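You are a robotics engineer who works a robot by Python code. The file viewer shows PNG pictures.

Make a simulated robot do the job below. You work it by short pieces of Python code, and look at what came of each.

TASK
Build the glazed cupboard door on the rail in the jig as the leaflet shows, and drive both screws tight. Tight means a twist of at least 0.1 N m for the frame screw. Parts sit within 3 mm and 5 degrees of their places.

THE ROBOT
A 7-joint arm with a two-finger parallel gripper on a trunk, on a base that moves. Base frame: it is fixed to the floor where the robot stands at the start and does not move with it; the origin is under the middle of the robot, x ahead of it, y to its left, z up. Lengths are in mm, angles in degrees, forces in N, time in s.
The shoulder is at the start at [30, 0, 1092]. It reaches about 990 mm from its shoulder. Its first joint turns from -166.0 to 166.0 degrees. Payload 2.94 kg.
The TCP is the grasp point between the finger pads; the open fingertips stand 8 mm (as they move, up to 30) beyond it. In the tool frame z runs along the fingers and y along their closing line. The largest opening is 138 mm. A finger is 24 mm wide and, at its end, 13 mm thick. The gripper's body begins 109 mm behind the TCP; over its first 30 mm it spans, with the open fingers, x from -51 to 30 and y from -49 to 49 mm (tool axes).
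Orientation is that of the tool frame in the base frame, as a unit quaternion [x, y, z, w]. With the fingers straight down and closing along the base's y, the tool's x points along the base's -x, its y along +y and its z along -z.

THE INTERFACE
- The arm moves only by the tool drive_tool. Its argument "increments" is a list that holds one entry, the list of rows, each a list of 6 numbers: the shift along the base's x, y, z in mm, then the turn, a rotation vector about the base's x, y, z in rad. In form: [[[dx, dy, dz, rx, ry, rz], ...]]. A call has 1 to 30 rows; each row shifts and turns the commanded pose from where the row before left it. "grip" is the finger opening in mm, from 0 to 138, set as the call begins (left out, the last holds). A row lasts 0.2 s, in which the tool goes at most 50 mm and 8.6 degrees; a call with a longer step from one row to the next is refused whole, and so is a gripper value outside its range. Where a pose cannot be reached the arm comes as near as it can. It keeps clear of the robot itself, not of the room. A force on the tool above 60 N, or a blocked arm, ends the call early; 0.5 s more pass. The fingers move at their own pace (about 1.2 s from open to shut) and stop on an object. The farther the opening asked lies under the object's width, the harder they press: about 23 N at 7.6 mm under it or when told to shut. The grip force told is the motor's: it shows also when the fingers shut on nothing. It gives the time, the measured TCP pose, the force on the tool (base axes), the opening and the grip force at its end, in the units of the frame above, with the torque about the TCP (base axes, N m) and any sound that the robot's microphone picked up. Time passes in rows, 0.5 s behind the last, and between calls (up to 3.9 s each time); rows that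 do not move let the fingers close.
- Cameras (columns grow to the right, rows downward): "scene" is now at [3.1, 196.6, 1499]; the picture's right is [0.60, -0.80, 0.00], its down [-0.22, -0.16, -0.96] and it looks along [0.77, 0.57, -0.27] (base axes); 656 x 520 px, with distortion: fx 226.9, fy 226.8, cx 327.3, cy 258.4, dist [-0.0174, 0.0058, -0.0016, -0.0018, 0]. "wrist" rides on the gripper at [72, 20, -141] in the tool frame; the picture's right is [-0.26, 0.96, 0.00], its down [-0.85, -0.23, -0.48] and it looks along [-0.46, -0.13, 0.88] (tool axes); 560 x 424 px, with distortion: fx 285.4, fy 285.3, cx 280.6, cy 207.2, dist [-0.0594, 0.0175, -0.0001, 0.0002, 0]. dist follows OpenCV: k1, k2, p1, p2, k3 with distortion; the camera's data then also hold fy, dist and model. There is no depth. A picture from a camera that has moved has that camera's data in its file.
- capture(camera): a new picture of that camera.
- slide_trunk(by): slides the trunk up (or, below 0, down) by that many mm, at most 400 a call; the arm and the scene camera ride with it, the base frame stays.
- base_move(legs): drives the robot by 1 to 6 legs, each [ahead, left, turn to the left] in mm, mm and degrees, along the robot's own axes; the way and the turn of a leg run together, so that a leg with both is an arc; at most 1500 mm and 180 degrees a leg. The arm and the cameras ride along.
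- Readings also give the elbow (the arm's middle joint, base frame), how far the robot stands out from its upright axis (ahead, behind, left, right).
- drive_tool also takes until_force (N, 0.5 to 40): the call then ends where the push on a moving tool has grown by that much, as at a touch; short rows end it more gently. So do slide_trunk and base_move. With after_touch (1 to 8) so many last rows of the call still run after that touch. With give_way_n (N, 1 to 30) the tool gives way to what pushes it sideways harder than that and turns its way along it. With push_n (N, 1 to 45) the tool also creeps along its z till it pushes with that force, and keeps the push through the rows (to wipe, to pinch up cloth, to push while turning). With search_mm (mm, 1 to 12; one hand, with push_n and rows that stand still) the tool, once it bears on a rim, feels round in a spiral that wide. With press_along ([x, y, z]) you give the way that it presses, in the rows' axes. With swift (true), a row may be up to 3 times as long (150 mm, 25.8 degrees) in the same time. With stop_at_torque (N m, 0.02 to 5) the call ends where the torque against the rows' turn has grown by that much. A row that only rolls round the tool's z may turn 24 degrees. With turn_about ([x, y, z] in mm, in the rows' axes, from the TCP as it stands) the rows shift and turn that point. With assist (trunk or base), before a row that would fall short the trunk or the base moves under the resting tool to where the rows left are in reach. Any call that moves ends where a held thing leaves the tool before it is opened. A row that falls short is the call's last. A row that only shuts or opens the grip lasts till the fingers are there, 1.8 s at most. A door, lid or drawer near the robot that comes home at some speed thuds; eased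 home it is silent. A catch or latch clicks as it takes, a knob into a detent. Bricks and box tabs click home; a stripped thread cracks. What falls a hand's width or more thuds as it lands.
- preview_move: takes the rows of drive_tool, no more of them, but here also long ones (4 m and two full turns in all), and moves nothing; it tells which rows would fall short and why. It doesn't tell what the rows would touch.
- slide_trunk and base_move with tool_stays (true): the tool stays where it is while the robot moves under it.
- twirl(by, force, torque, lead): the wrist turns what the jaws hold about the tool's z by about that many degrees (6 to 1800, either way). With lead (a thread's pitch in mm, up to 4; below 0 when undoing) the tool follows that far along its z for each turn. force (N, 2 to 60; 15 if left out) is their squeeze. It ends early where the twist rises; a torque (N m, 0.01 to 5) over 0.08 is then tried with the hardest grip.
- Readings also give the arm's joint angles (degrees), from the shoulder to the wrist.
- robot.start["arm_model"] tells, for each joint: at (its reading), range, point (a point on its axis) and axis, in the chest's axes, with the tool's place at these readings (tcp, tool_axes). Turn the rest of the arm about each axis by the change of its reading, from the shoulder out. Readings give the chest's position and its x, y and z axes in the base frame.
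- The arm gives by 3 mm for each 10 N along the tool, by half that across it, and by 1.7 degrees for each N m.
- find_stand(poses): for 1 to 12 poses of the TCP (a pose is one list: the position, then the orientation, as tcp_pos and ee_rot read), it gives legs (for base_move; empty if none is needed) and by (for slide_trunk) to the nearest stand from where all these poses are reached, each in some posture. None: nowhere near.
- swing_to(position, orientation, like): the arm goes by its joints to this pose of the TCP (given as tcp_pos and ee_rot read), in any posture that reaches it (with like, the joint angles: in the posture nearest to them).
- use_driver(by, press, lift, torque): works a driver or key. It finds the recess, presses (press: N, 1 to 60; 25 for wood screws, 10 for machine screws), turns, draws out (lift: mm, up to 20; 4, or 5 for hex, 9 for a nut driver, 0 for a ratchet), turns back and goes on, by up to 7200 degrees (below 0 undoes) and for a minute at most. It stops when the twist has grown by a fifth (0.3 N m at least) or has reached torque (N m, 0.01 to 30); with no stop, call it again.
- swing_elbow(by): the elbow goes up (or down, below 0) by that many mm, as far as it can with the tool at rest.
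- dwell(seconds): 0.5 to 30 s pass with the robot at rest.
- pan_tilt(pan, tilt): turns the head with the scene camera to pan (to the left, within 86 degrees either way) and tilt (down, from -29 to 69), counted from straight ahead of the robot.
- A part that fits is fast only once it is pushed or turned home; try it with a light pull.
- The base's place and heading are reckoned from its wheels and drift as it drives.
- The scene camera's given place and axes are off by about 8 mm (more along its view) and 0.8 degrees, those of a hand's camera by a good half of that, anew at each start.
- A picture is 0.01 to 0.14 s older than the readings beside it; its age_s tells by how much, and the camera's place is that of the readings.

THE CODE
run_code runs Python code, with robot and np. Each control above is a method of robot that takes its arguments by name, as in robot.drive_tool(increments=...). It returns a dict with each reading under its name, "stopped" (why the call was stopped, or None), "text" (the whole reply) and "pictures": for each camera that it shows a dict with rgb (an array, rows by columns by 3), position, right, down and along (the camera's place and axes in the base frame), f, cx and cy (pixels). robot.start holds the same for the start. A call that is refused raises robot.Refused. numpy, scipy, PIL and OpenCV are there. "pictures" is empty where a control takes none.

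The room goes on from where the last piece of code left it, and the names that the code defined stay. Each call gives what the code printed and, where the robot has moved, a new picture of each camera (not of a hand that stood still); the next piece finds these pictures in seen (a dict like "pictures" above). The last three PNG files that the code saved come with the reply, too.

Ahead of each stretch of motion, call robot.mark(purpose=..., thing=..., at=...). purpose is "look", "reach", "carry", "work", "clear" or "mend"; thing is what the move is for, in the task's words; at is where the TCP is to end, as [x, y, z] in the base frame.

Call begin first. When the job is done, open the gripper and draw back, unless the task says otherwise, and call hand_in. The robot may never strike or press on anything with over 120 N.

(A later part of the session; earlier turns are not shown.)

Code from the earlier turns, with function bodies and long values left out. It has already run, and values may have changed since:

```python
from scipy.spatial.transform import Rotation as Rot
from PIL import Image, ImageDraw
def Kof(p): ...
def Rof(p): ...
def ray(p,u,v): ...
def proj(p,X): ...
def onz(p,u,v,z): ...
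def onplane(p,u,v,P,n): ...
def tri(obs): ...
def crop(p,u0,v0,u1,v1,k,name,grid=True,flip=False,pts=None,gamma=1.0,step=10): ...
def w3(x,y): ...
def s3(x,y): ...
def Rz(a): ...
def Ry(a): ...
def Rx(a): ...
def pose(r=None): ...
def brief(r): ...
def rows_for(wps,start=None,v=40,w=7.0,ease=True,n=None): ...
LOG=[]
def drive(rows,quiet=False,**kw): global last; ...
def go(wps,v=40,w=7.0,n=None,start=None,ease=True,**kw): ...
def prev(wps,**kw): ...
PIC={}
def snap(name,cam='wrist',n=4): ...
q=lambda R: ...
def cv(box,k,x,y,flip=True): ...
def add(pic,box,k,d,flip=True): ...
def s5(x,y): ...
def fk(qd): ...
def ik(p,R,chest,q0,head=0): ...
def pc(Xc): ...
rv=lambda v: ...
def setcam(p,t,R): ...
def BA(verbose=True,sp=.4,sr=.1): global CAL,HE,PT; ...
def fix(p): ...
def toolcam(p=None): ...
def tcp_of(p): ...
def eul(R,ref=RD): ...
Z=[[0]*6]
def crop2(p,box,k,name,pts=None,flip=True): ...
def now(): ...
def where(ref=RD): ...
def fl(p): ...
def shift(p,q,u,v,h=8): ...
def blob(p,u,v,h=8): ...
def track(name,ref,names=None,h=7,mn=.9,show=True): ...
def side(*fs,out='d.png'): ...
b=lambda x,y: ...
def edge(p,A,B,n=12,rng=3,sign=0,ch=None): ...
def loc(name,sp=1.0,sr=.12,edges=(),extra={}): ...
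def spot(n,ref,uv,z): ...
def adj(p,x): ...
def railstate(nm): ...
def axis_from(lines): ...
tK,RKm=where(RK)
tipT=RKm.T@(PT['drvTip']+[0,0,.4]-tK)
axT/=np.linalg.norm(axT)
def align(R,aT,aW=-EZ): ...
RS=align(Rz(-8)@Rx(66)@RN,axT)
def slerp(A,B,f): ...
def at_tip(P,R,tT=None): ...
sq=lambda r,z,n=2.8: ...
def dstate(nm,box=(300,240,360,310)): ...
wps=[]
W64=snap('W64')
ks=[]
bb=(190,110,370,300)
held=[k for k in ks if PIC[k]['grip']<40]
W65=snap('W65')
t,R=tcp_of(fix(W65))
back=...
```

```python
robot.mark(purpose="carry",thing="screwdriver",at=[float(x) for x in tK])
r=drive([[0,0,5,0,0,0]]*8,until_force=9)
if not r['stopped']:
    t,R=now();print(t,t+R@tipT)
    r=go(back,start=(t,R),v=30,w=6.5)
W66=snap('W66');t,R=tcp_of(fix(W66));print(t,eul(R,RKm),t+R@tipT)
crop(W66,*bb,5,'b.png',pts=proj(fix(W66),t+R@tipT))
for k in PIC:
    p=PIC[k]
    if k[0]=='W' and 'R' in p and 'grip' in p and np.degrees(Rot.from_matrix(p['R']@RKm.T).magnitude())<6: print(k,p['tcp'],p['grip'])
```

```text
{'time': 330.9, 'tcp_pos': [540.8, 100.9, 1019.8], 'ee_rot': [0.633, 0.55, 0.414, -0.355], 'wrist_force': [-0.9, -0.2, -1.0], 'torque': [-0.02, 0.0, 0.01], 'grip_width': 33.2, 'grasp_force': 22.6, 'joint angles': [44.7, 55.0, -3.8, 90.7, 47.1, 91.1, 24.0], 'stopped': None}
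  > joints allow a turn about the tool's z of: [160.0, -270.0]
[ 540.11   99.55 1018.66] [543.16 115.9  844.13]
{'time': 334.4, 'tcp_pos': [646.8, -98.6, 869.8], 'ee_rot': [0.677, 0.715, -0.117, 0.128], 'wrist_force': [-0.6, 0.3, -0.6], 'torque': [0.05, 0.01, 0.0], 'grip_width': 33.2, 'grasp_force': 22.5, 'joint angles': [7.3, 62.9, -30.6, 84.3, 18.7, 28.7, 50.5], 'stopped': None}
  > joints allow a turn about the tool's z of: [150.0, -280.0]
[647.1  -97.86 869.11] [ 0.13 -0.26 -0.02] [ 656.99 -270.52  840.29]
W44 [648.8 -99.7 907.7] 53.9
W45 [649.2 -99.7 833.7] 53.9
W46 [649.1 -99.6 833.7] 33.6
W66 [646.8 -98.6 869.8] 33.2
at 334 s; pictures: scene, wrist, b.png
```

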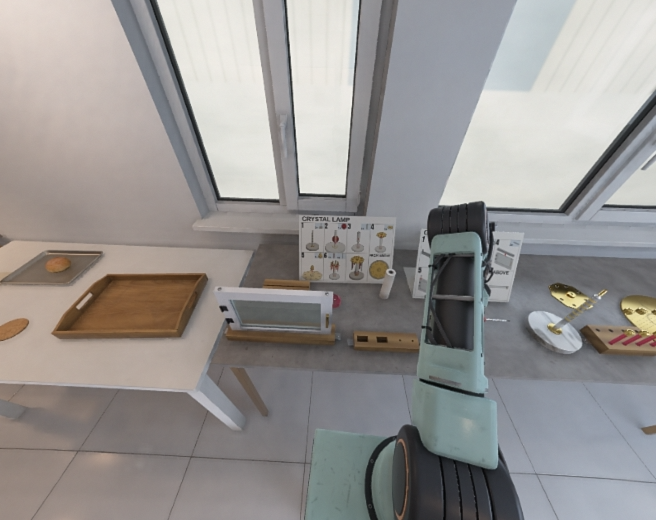

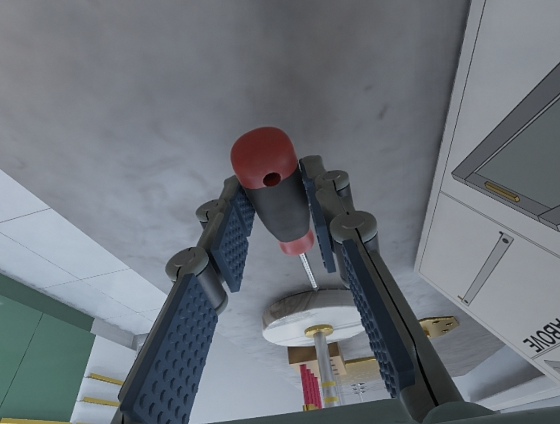

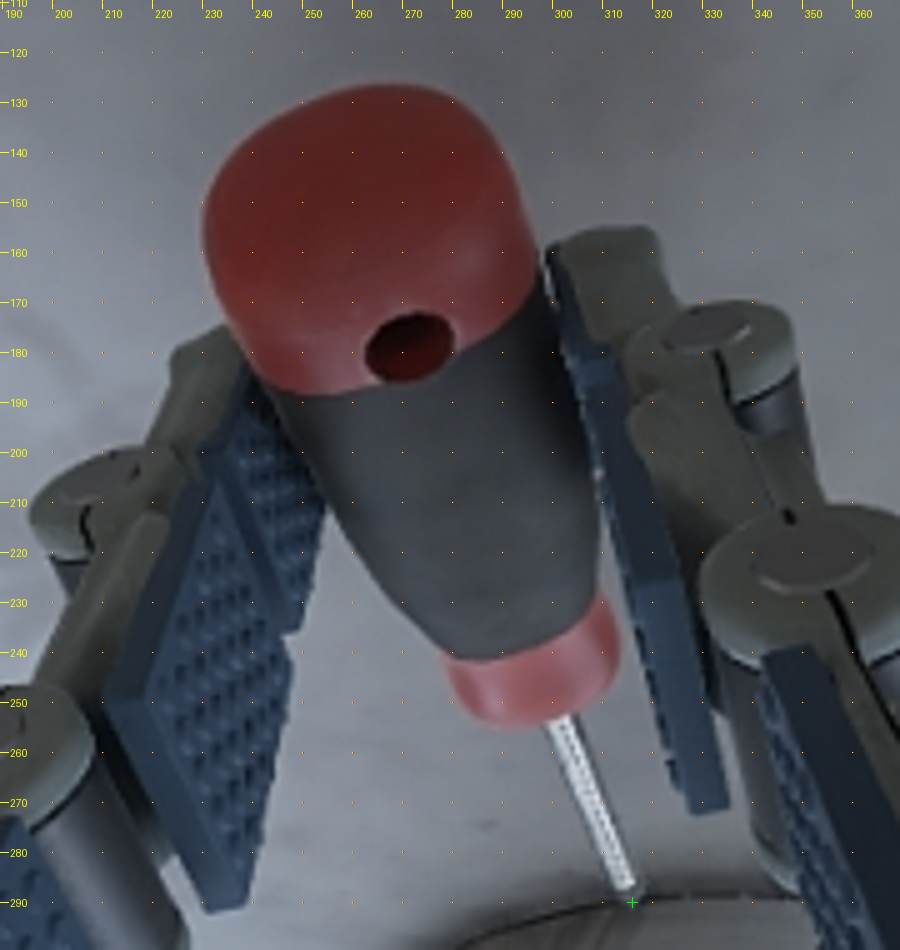

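```python
d=tK-t
rows=[[d[0]/2,d[1]/2,-5,0,0,0]]*2+[[0,0,-5,0,0,0]]*4+[[0,0,-2.5,0,0,0]]+[[0,0,-1.5,0,0,0]]*3
r=drive([[float(x) for x in q] for q in rows],until_force=3)
W67=snap('W67');t,R=tcp_of(fix(W67));print(t,eul(R,RKm),t+R@tipT)
Image.fromarray(np.hstack([PIC['W46']['rgb'],W67['rgb']])).resize((1680,636),Image.BICUBIC).save('a.png')
```

```text
{'time': 337.2, 'tcp_pos': [649.9, -101.8, 832.8], 'ee_rot': [0.677, 0.715, -0.117, 0.128], 'wrist_force': [0.5, -0.2, 0.5], 'torque': [-0.01, -0.03, 0.04], 'grip_width': 33.2, 'grasp_force': 23.2, 'joint angles': [8.5, 67.5, -29.5, 81.7, 19.5, 26.7, 51.1], 'stopped': "stopped in row 10: the force on the tool changed by as much as was asked; the commanded pose now lies on the row's line, as far along as the tool got"}
  > joints allow a turn about the tool's z of: [150.0, -280.0]
  > stopped in row 10: the force on the tool changed by as much as was asked; the commanded pose now lies on the row's line, as far along as the tool got
[ 648.42 -101.44  833.34] [ 0.04 -0.13 -0.04] [ 658.18 -274.16  804.79]
at 337 s; pictures: scene, wrist, a.png
```

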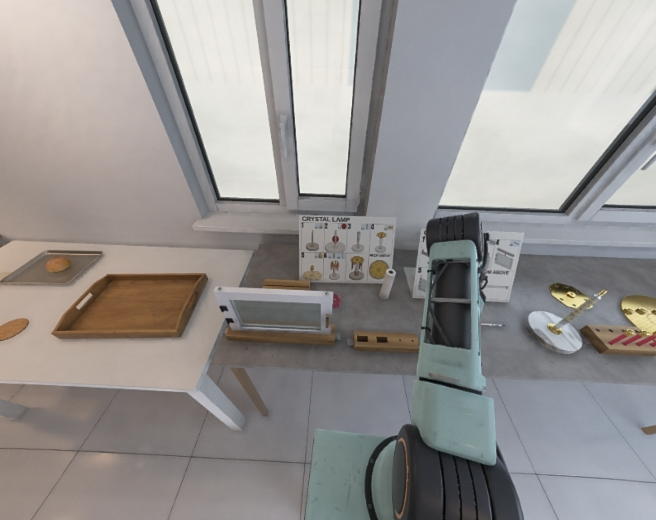

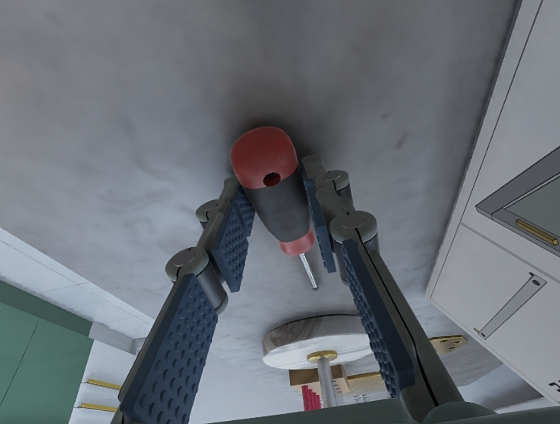

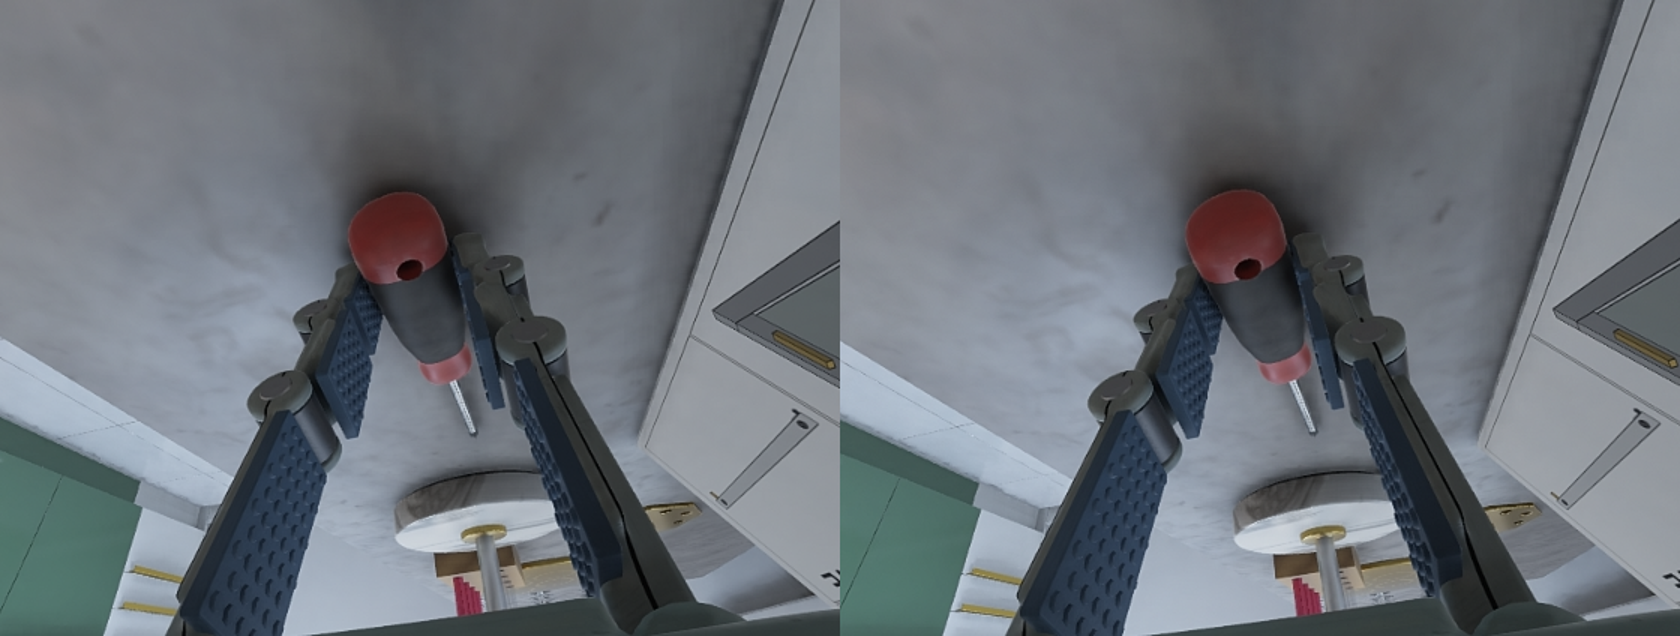

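```python
end=np.array([560.,-90,1050])
robot.mark(purpose="clear",thing="screwdriver",at=[float(x) for x in end])
wps=[(t+[0,8,60],R),(end,R)]
prev(wps,start=(t,R))
r=drive(Z,grip=60)
r=go(wps,start=(t,R),v=35)
W68=snap('W68');S68=snap('S68',cam='scene',n=8)
crop(S68,205,270,350,355,8,'a.png',grid=False)
crop(S68,340,200,656,400,4,'b.png',grid=False)
```

```text
every row is in reach
{'time': 338.0, 'tcp_pos': [649.9, -101.7, 832.8], 'ee_rot': [0.677, 0.715, -0.117, 0.128], 'wrist_force': [-0.8, 0.0, 0.3], 'torque': [-0.01, -0.02, 0.0], 'grip_width': 60.3, 'grasp_force': 0.1, 'joint angles': [8.5, 67.4, -29.5, 81.7, 19.5, 26.7, 51.1], 'stopped': None}
  > mean force: [0.09, -0.01, 0.43]
  > joints allow a turn about the tool's z of: [150.0, -280.0]
{'time': 340.2, 'tcp_pos': [560.1, -90.0, 1049.2], 'ee_rot': [0.678, 0.714, -0.119, 0.128], 'wrist_force': [0.0, -0.5, -0.3], 'torque': [-0.03, 0.01, 0.03], 'grip_width': 60.3, 'grasp_force': 0.1, 'joint angles': [0.0, 35.2, -40.9, 104.1, 10.6, 35.7, 46.3], 'stopped': None}
  > joints allow a turn about the tool's z of: [160.0, -260.0]
at 340 s; pictures: scene, wrist, a.png, b.png
```

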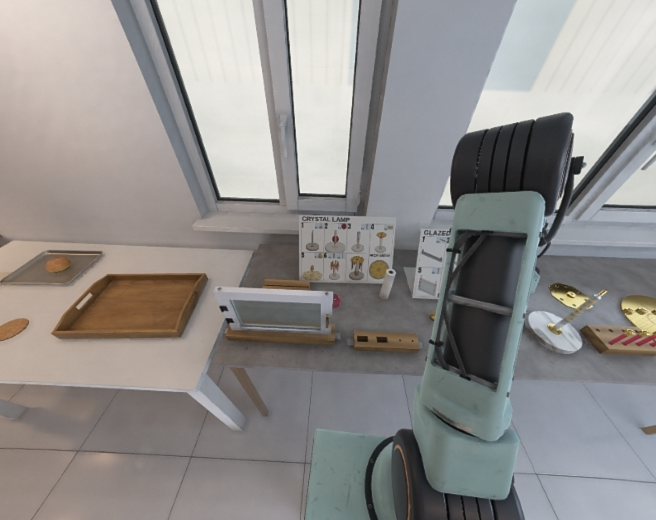

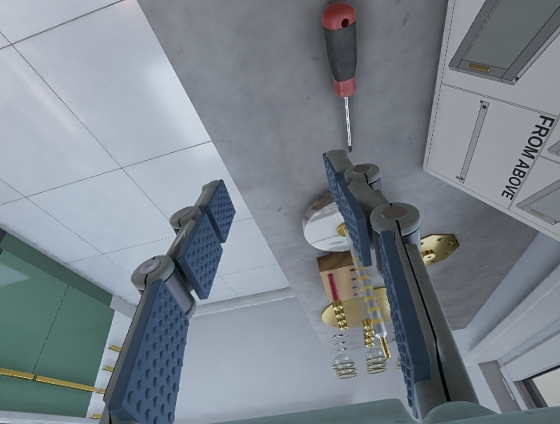

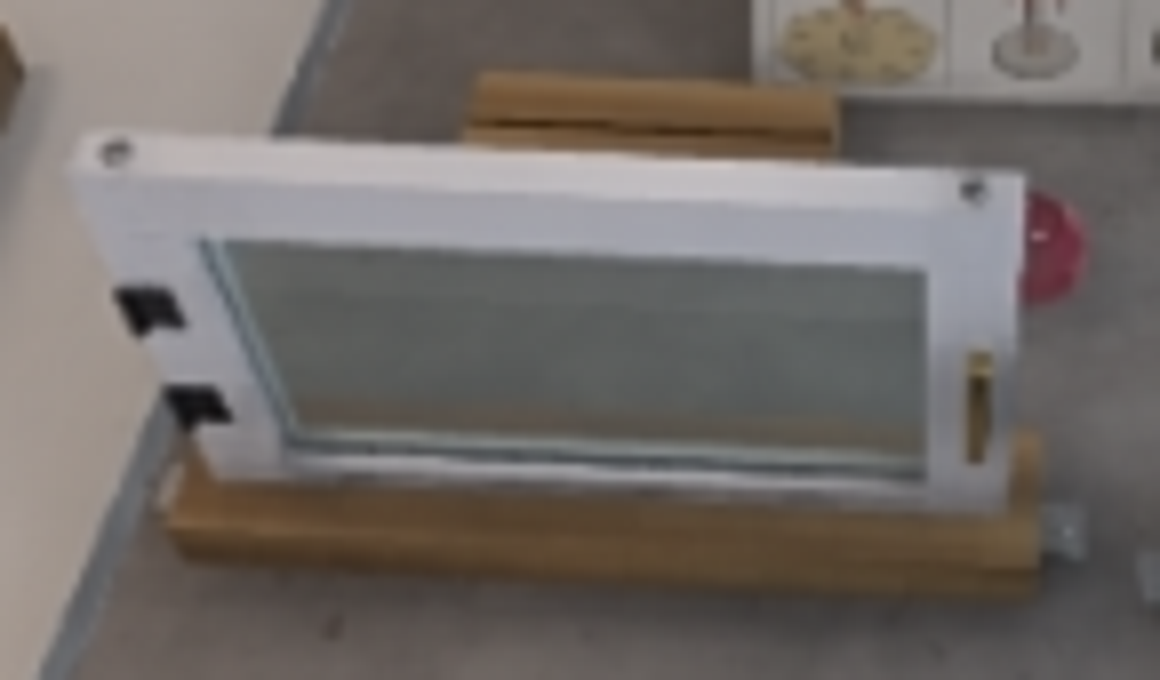

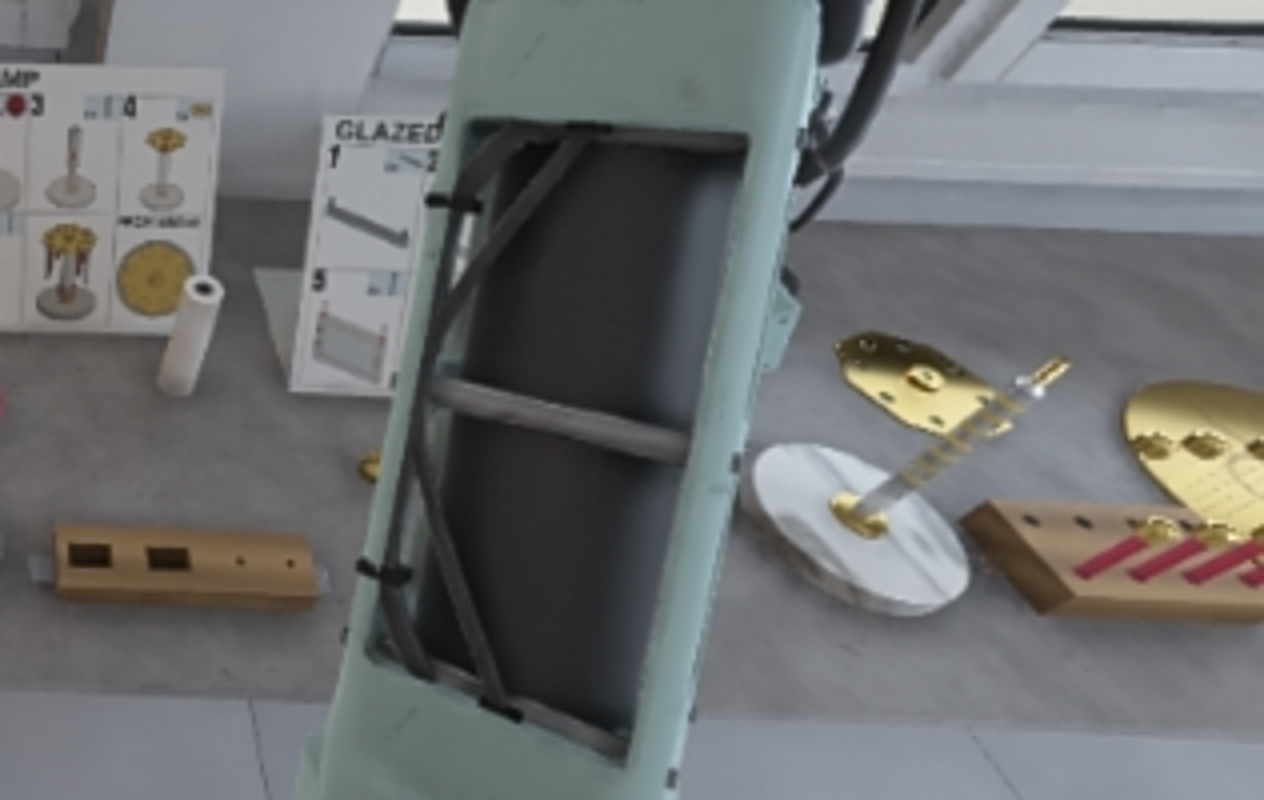

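```python
pts=np.r_[proj(fix(W68),PT['drvHole']),proj(fix(W68),PT['drvTip']),proj(fix(W68),PT['drvBlk'])];print(pts)
crop(W68,290,0,400,170,6,'a.png',pts=pts)
print(max(np.linalg.norm(r['wrist_force']) for r in LOG))
print([(round(r['time']),l) for r in LOG for l in r['text'].split('\n') if any(w in l.lower() for w in ('thud','crack','click','sound','heard'))][:20])
```

```text
[[344.4   20.81]
 [349.01 150.48]
 [348.35 143.88]]
12.811323116680807
[(24, 'heard: snap'), (40, 'heard: snap')]
at 340 s; pictures: a.png
```

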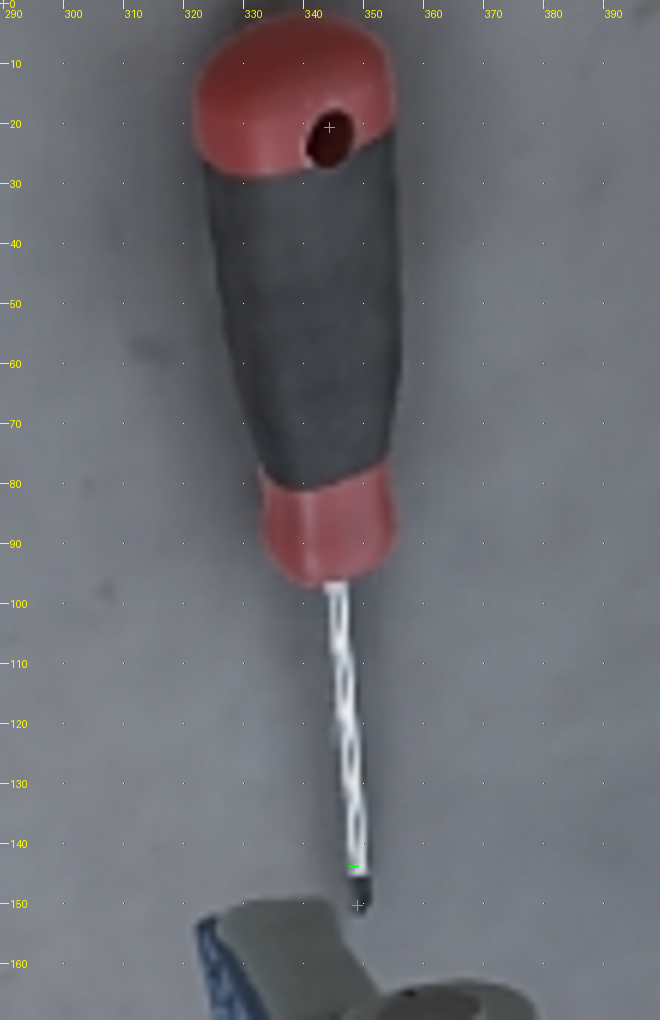

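Request:
hand_in()

```text
Handed in.
```

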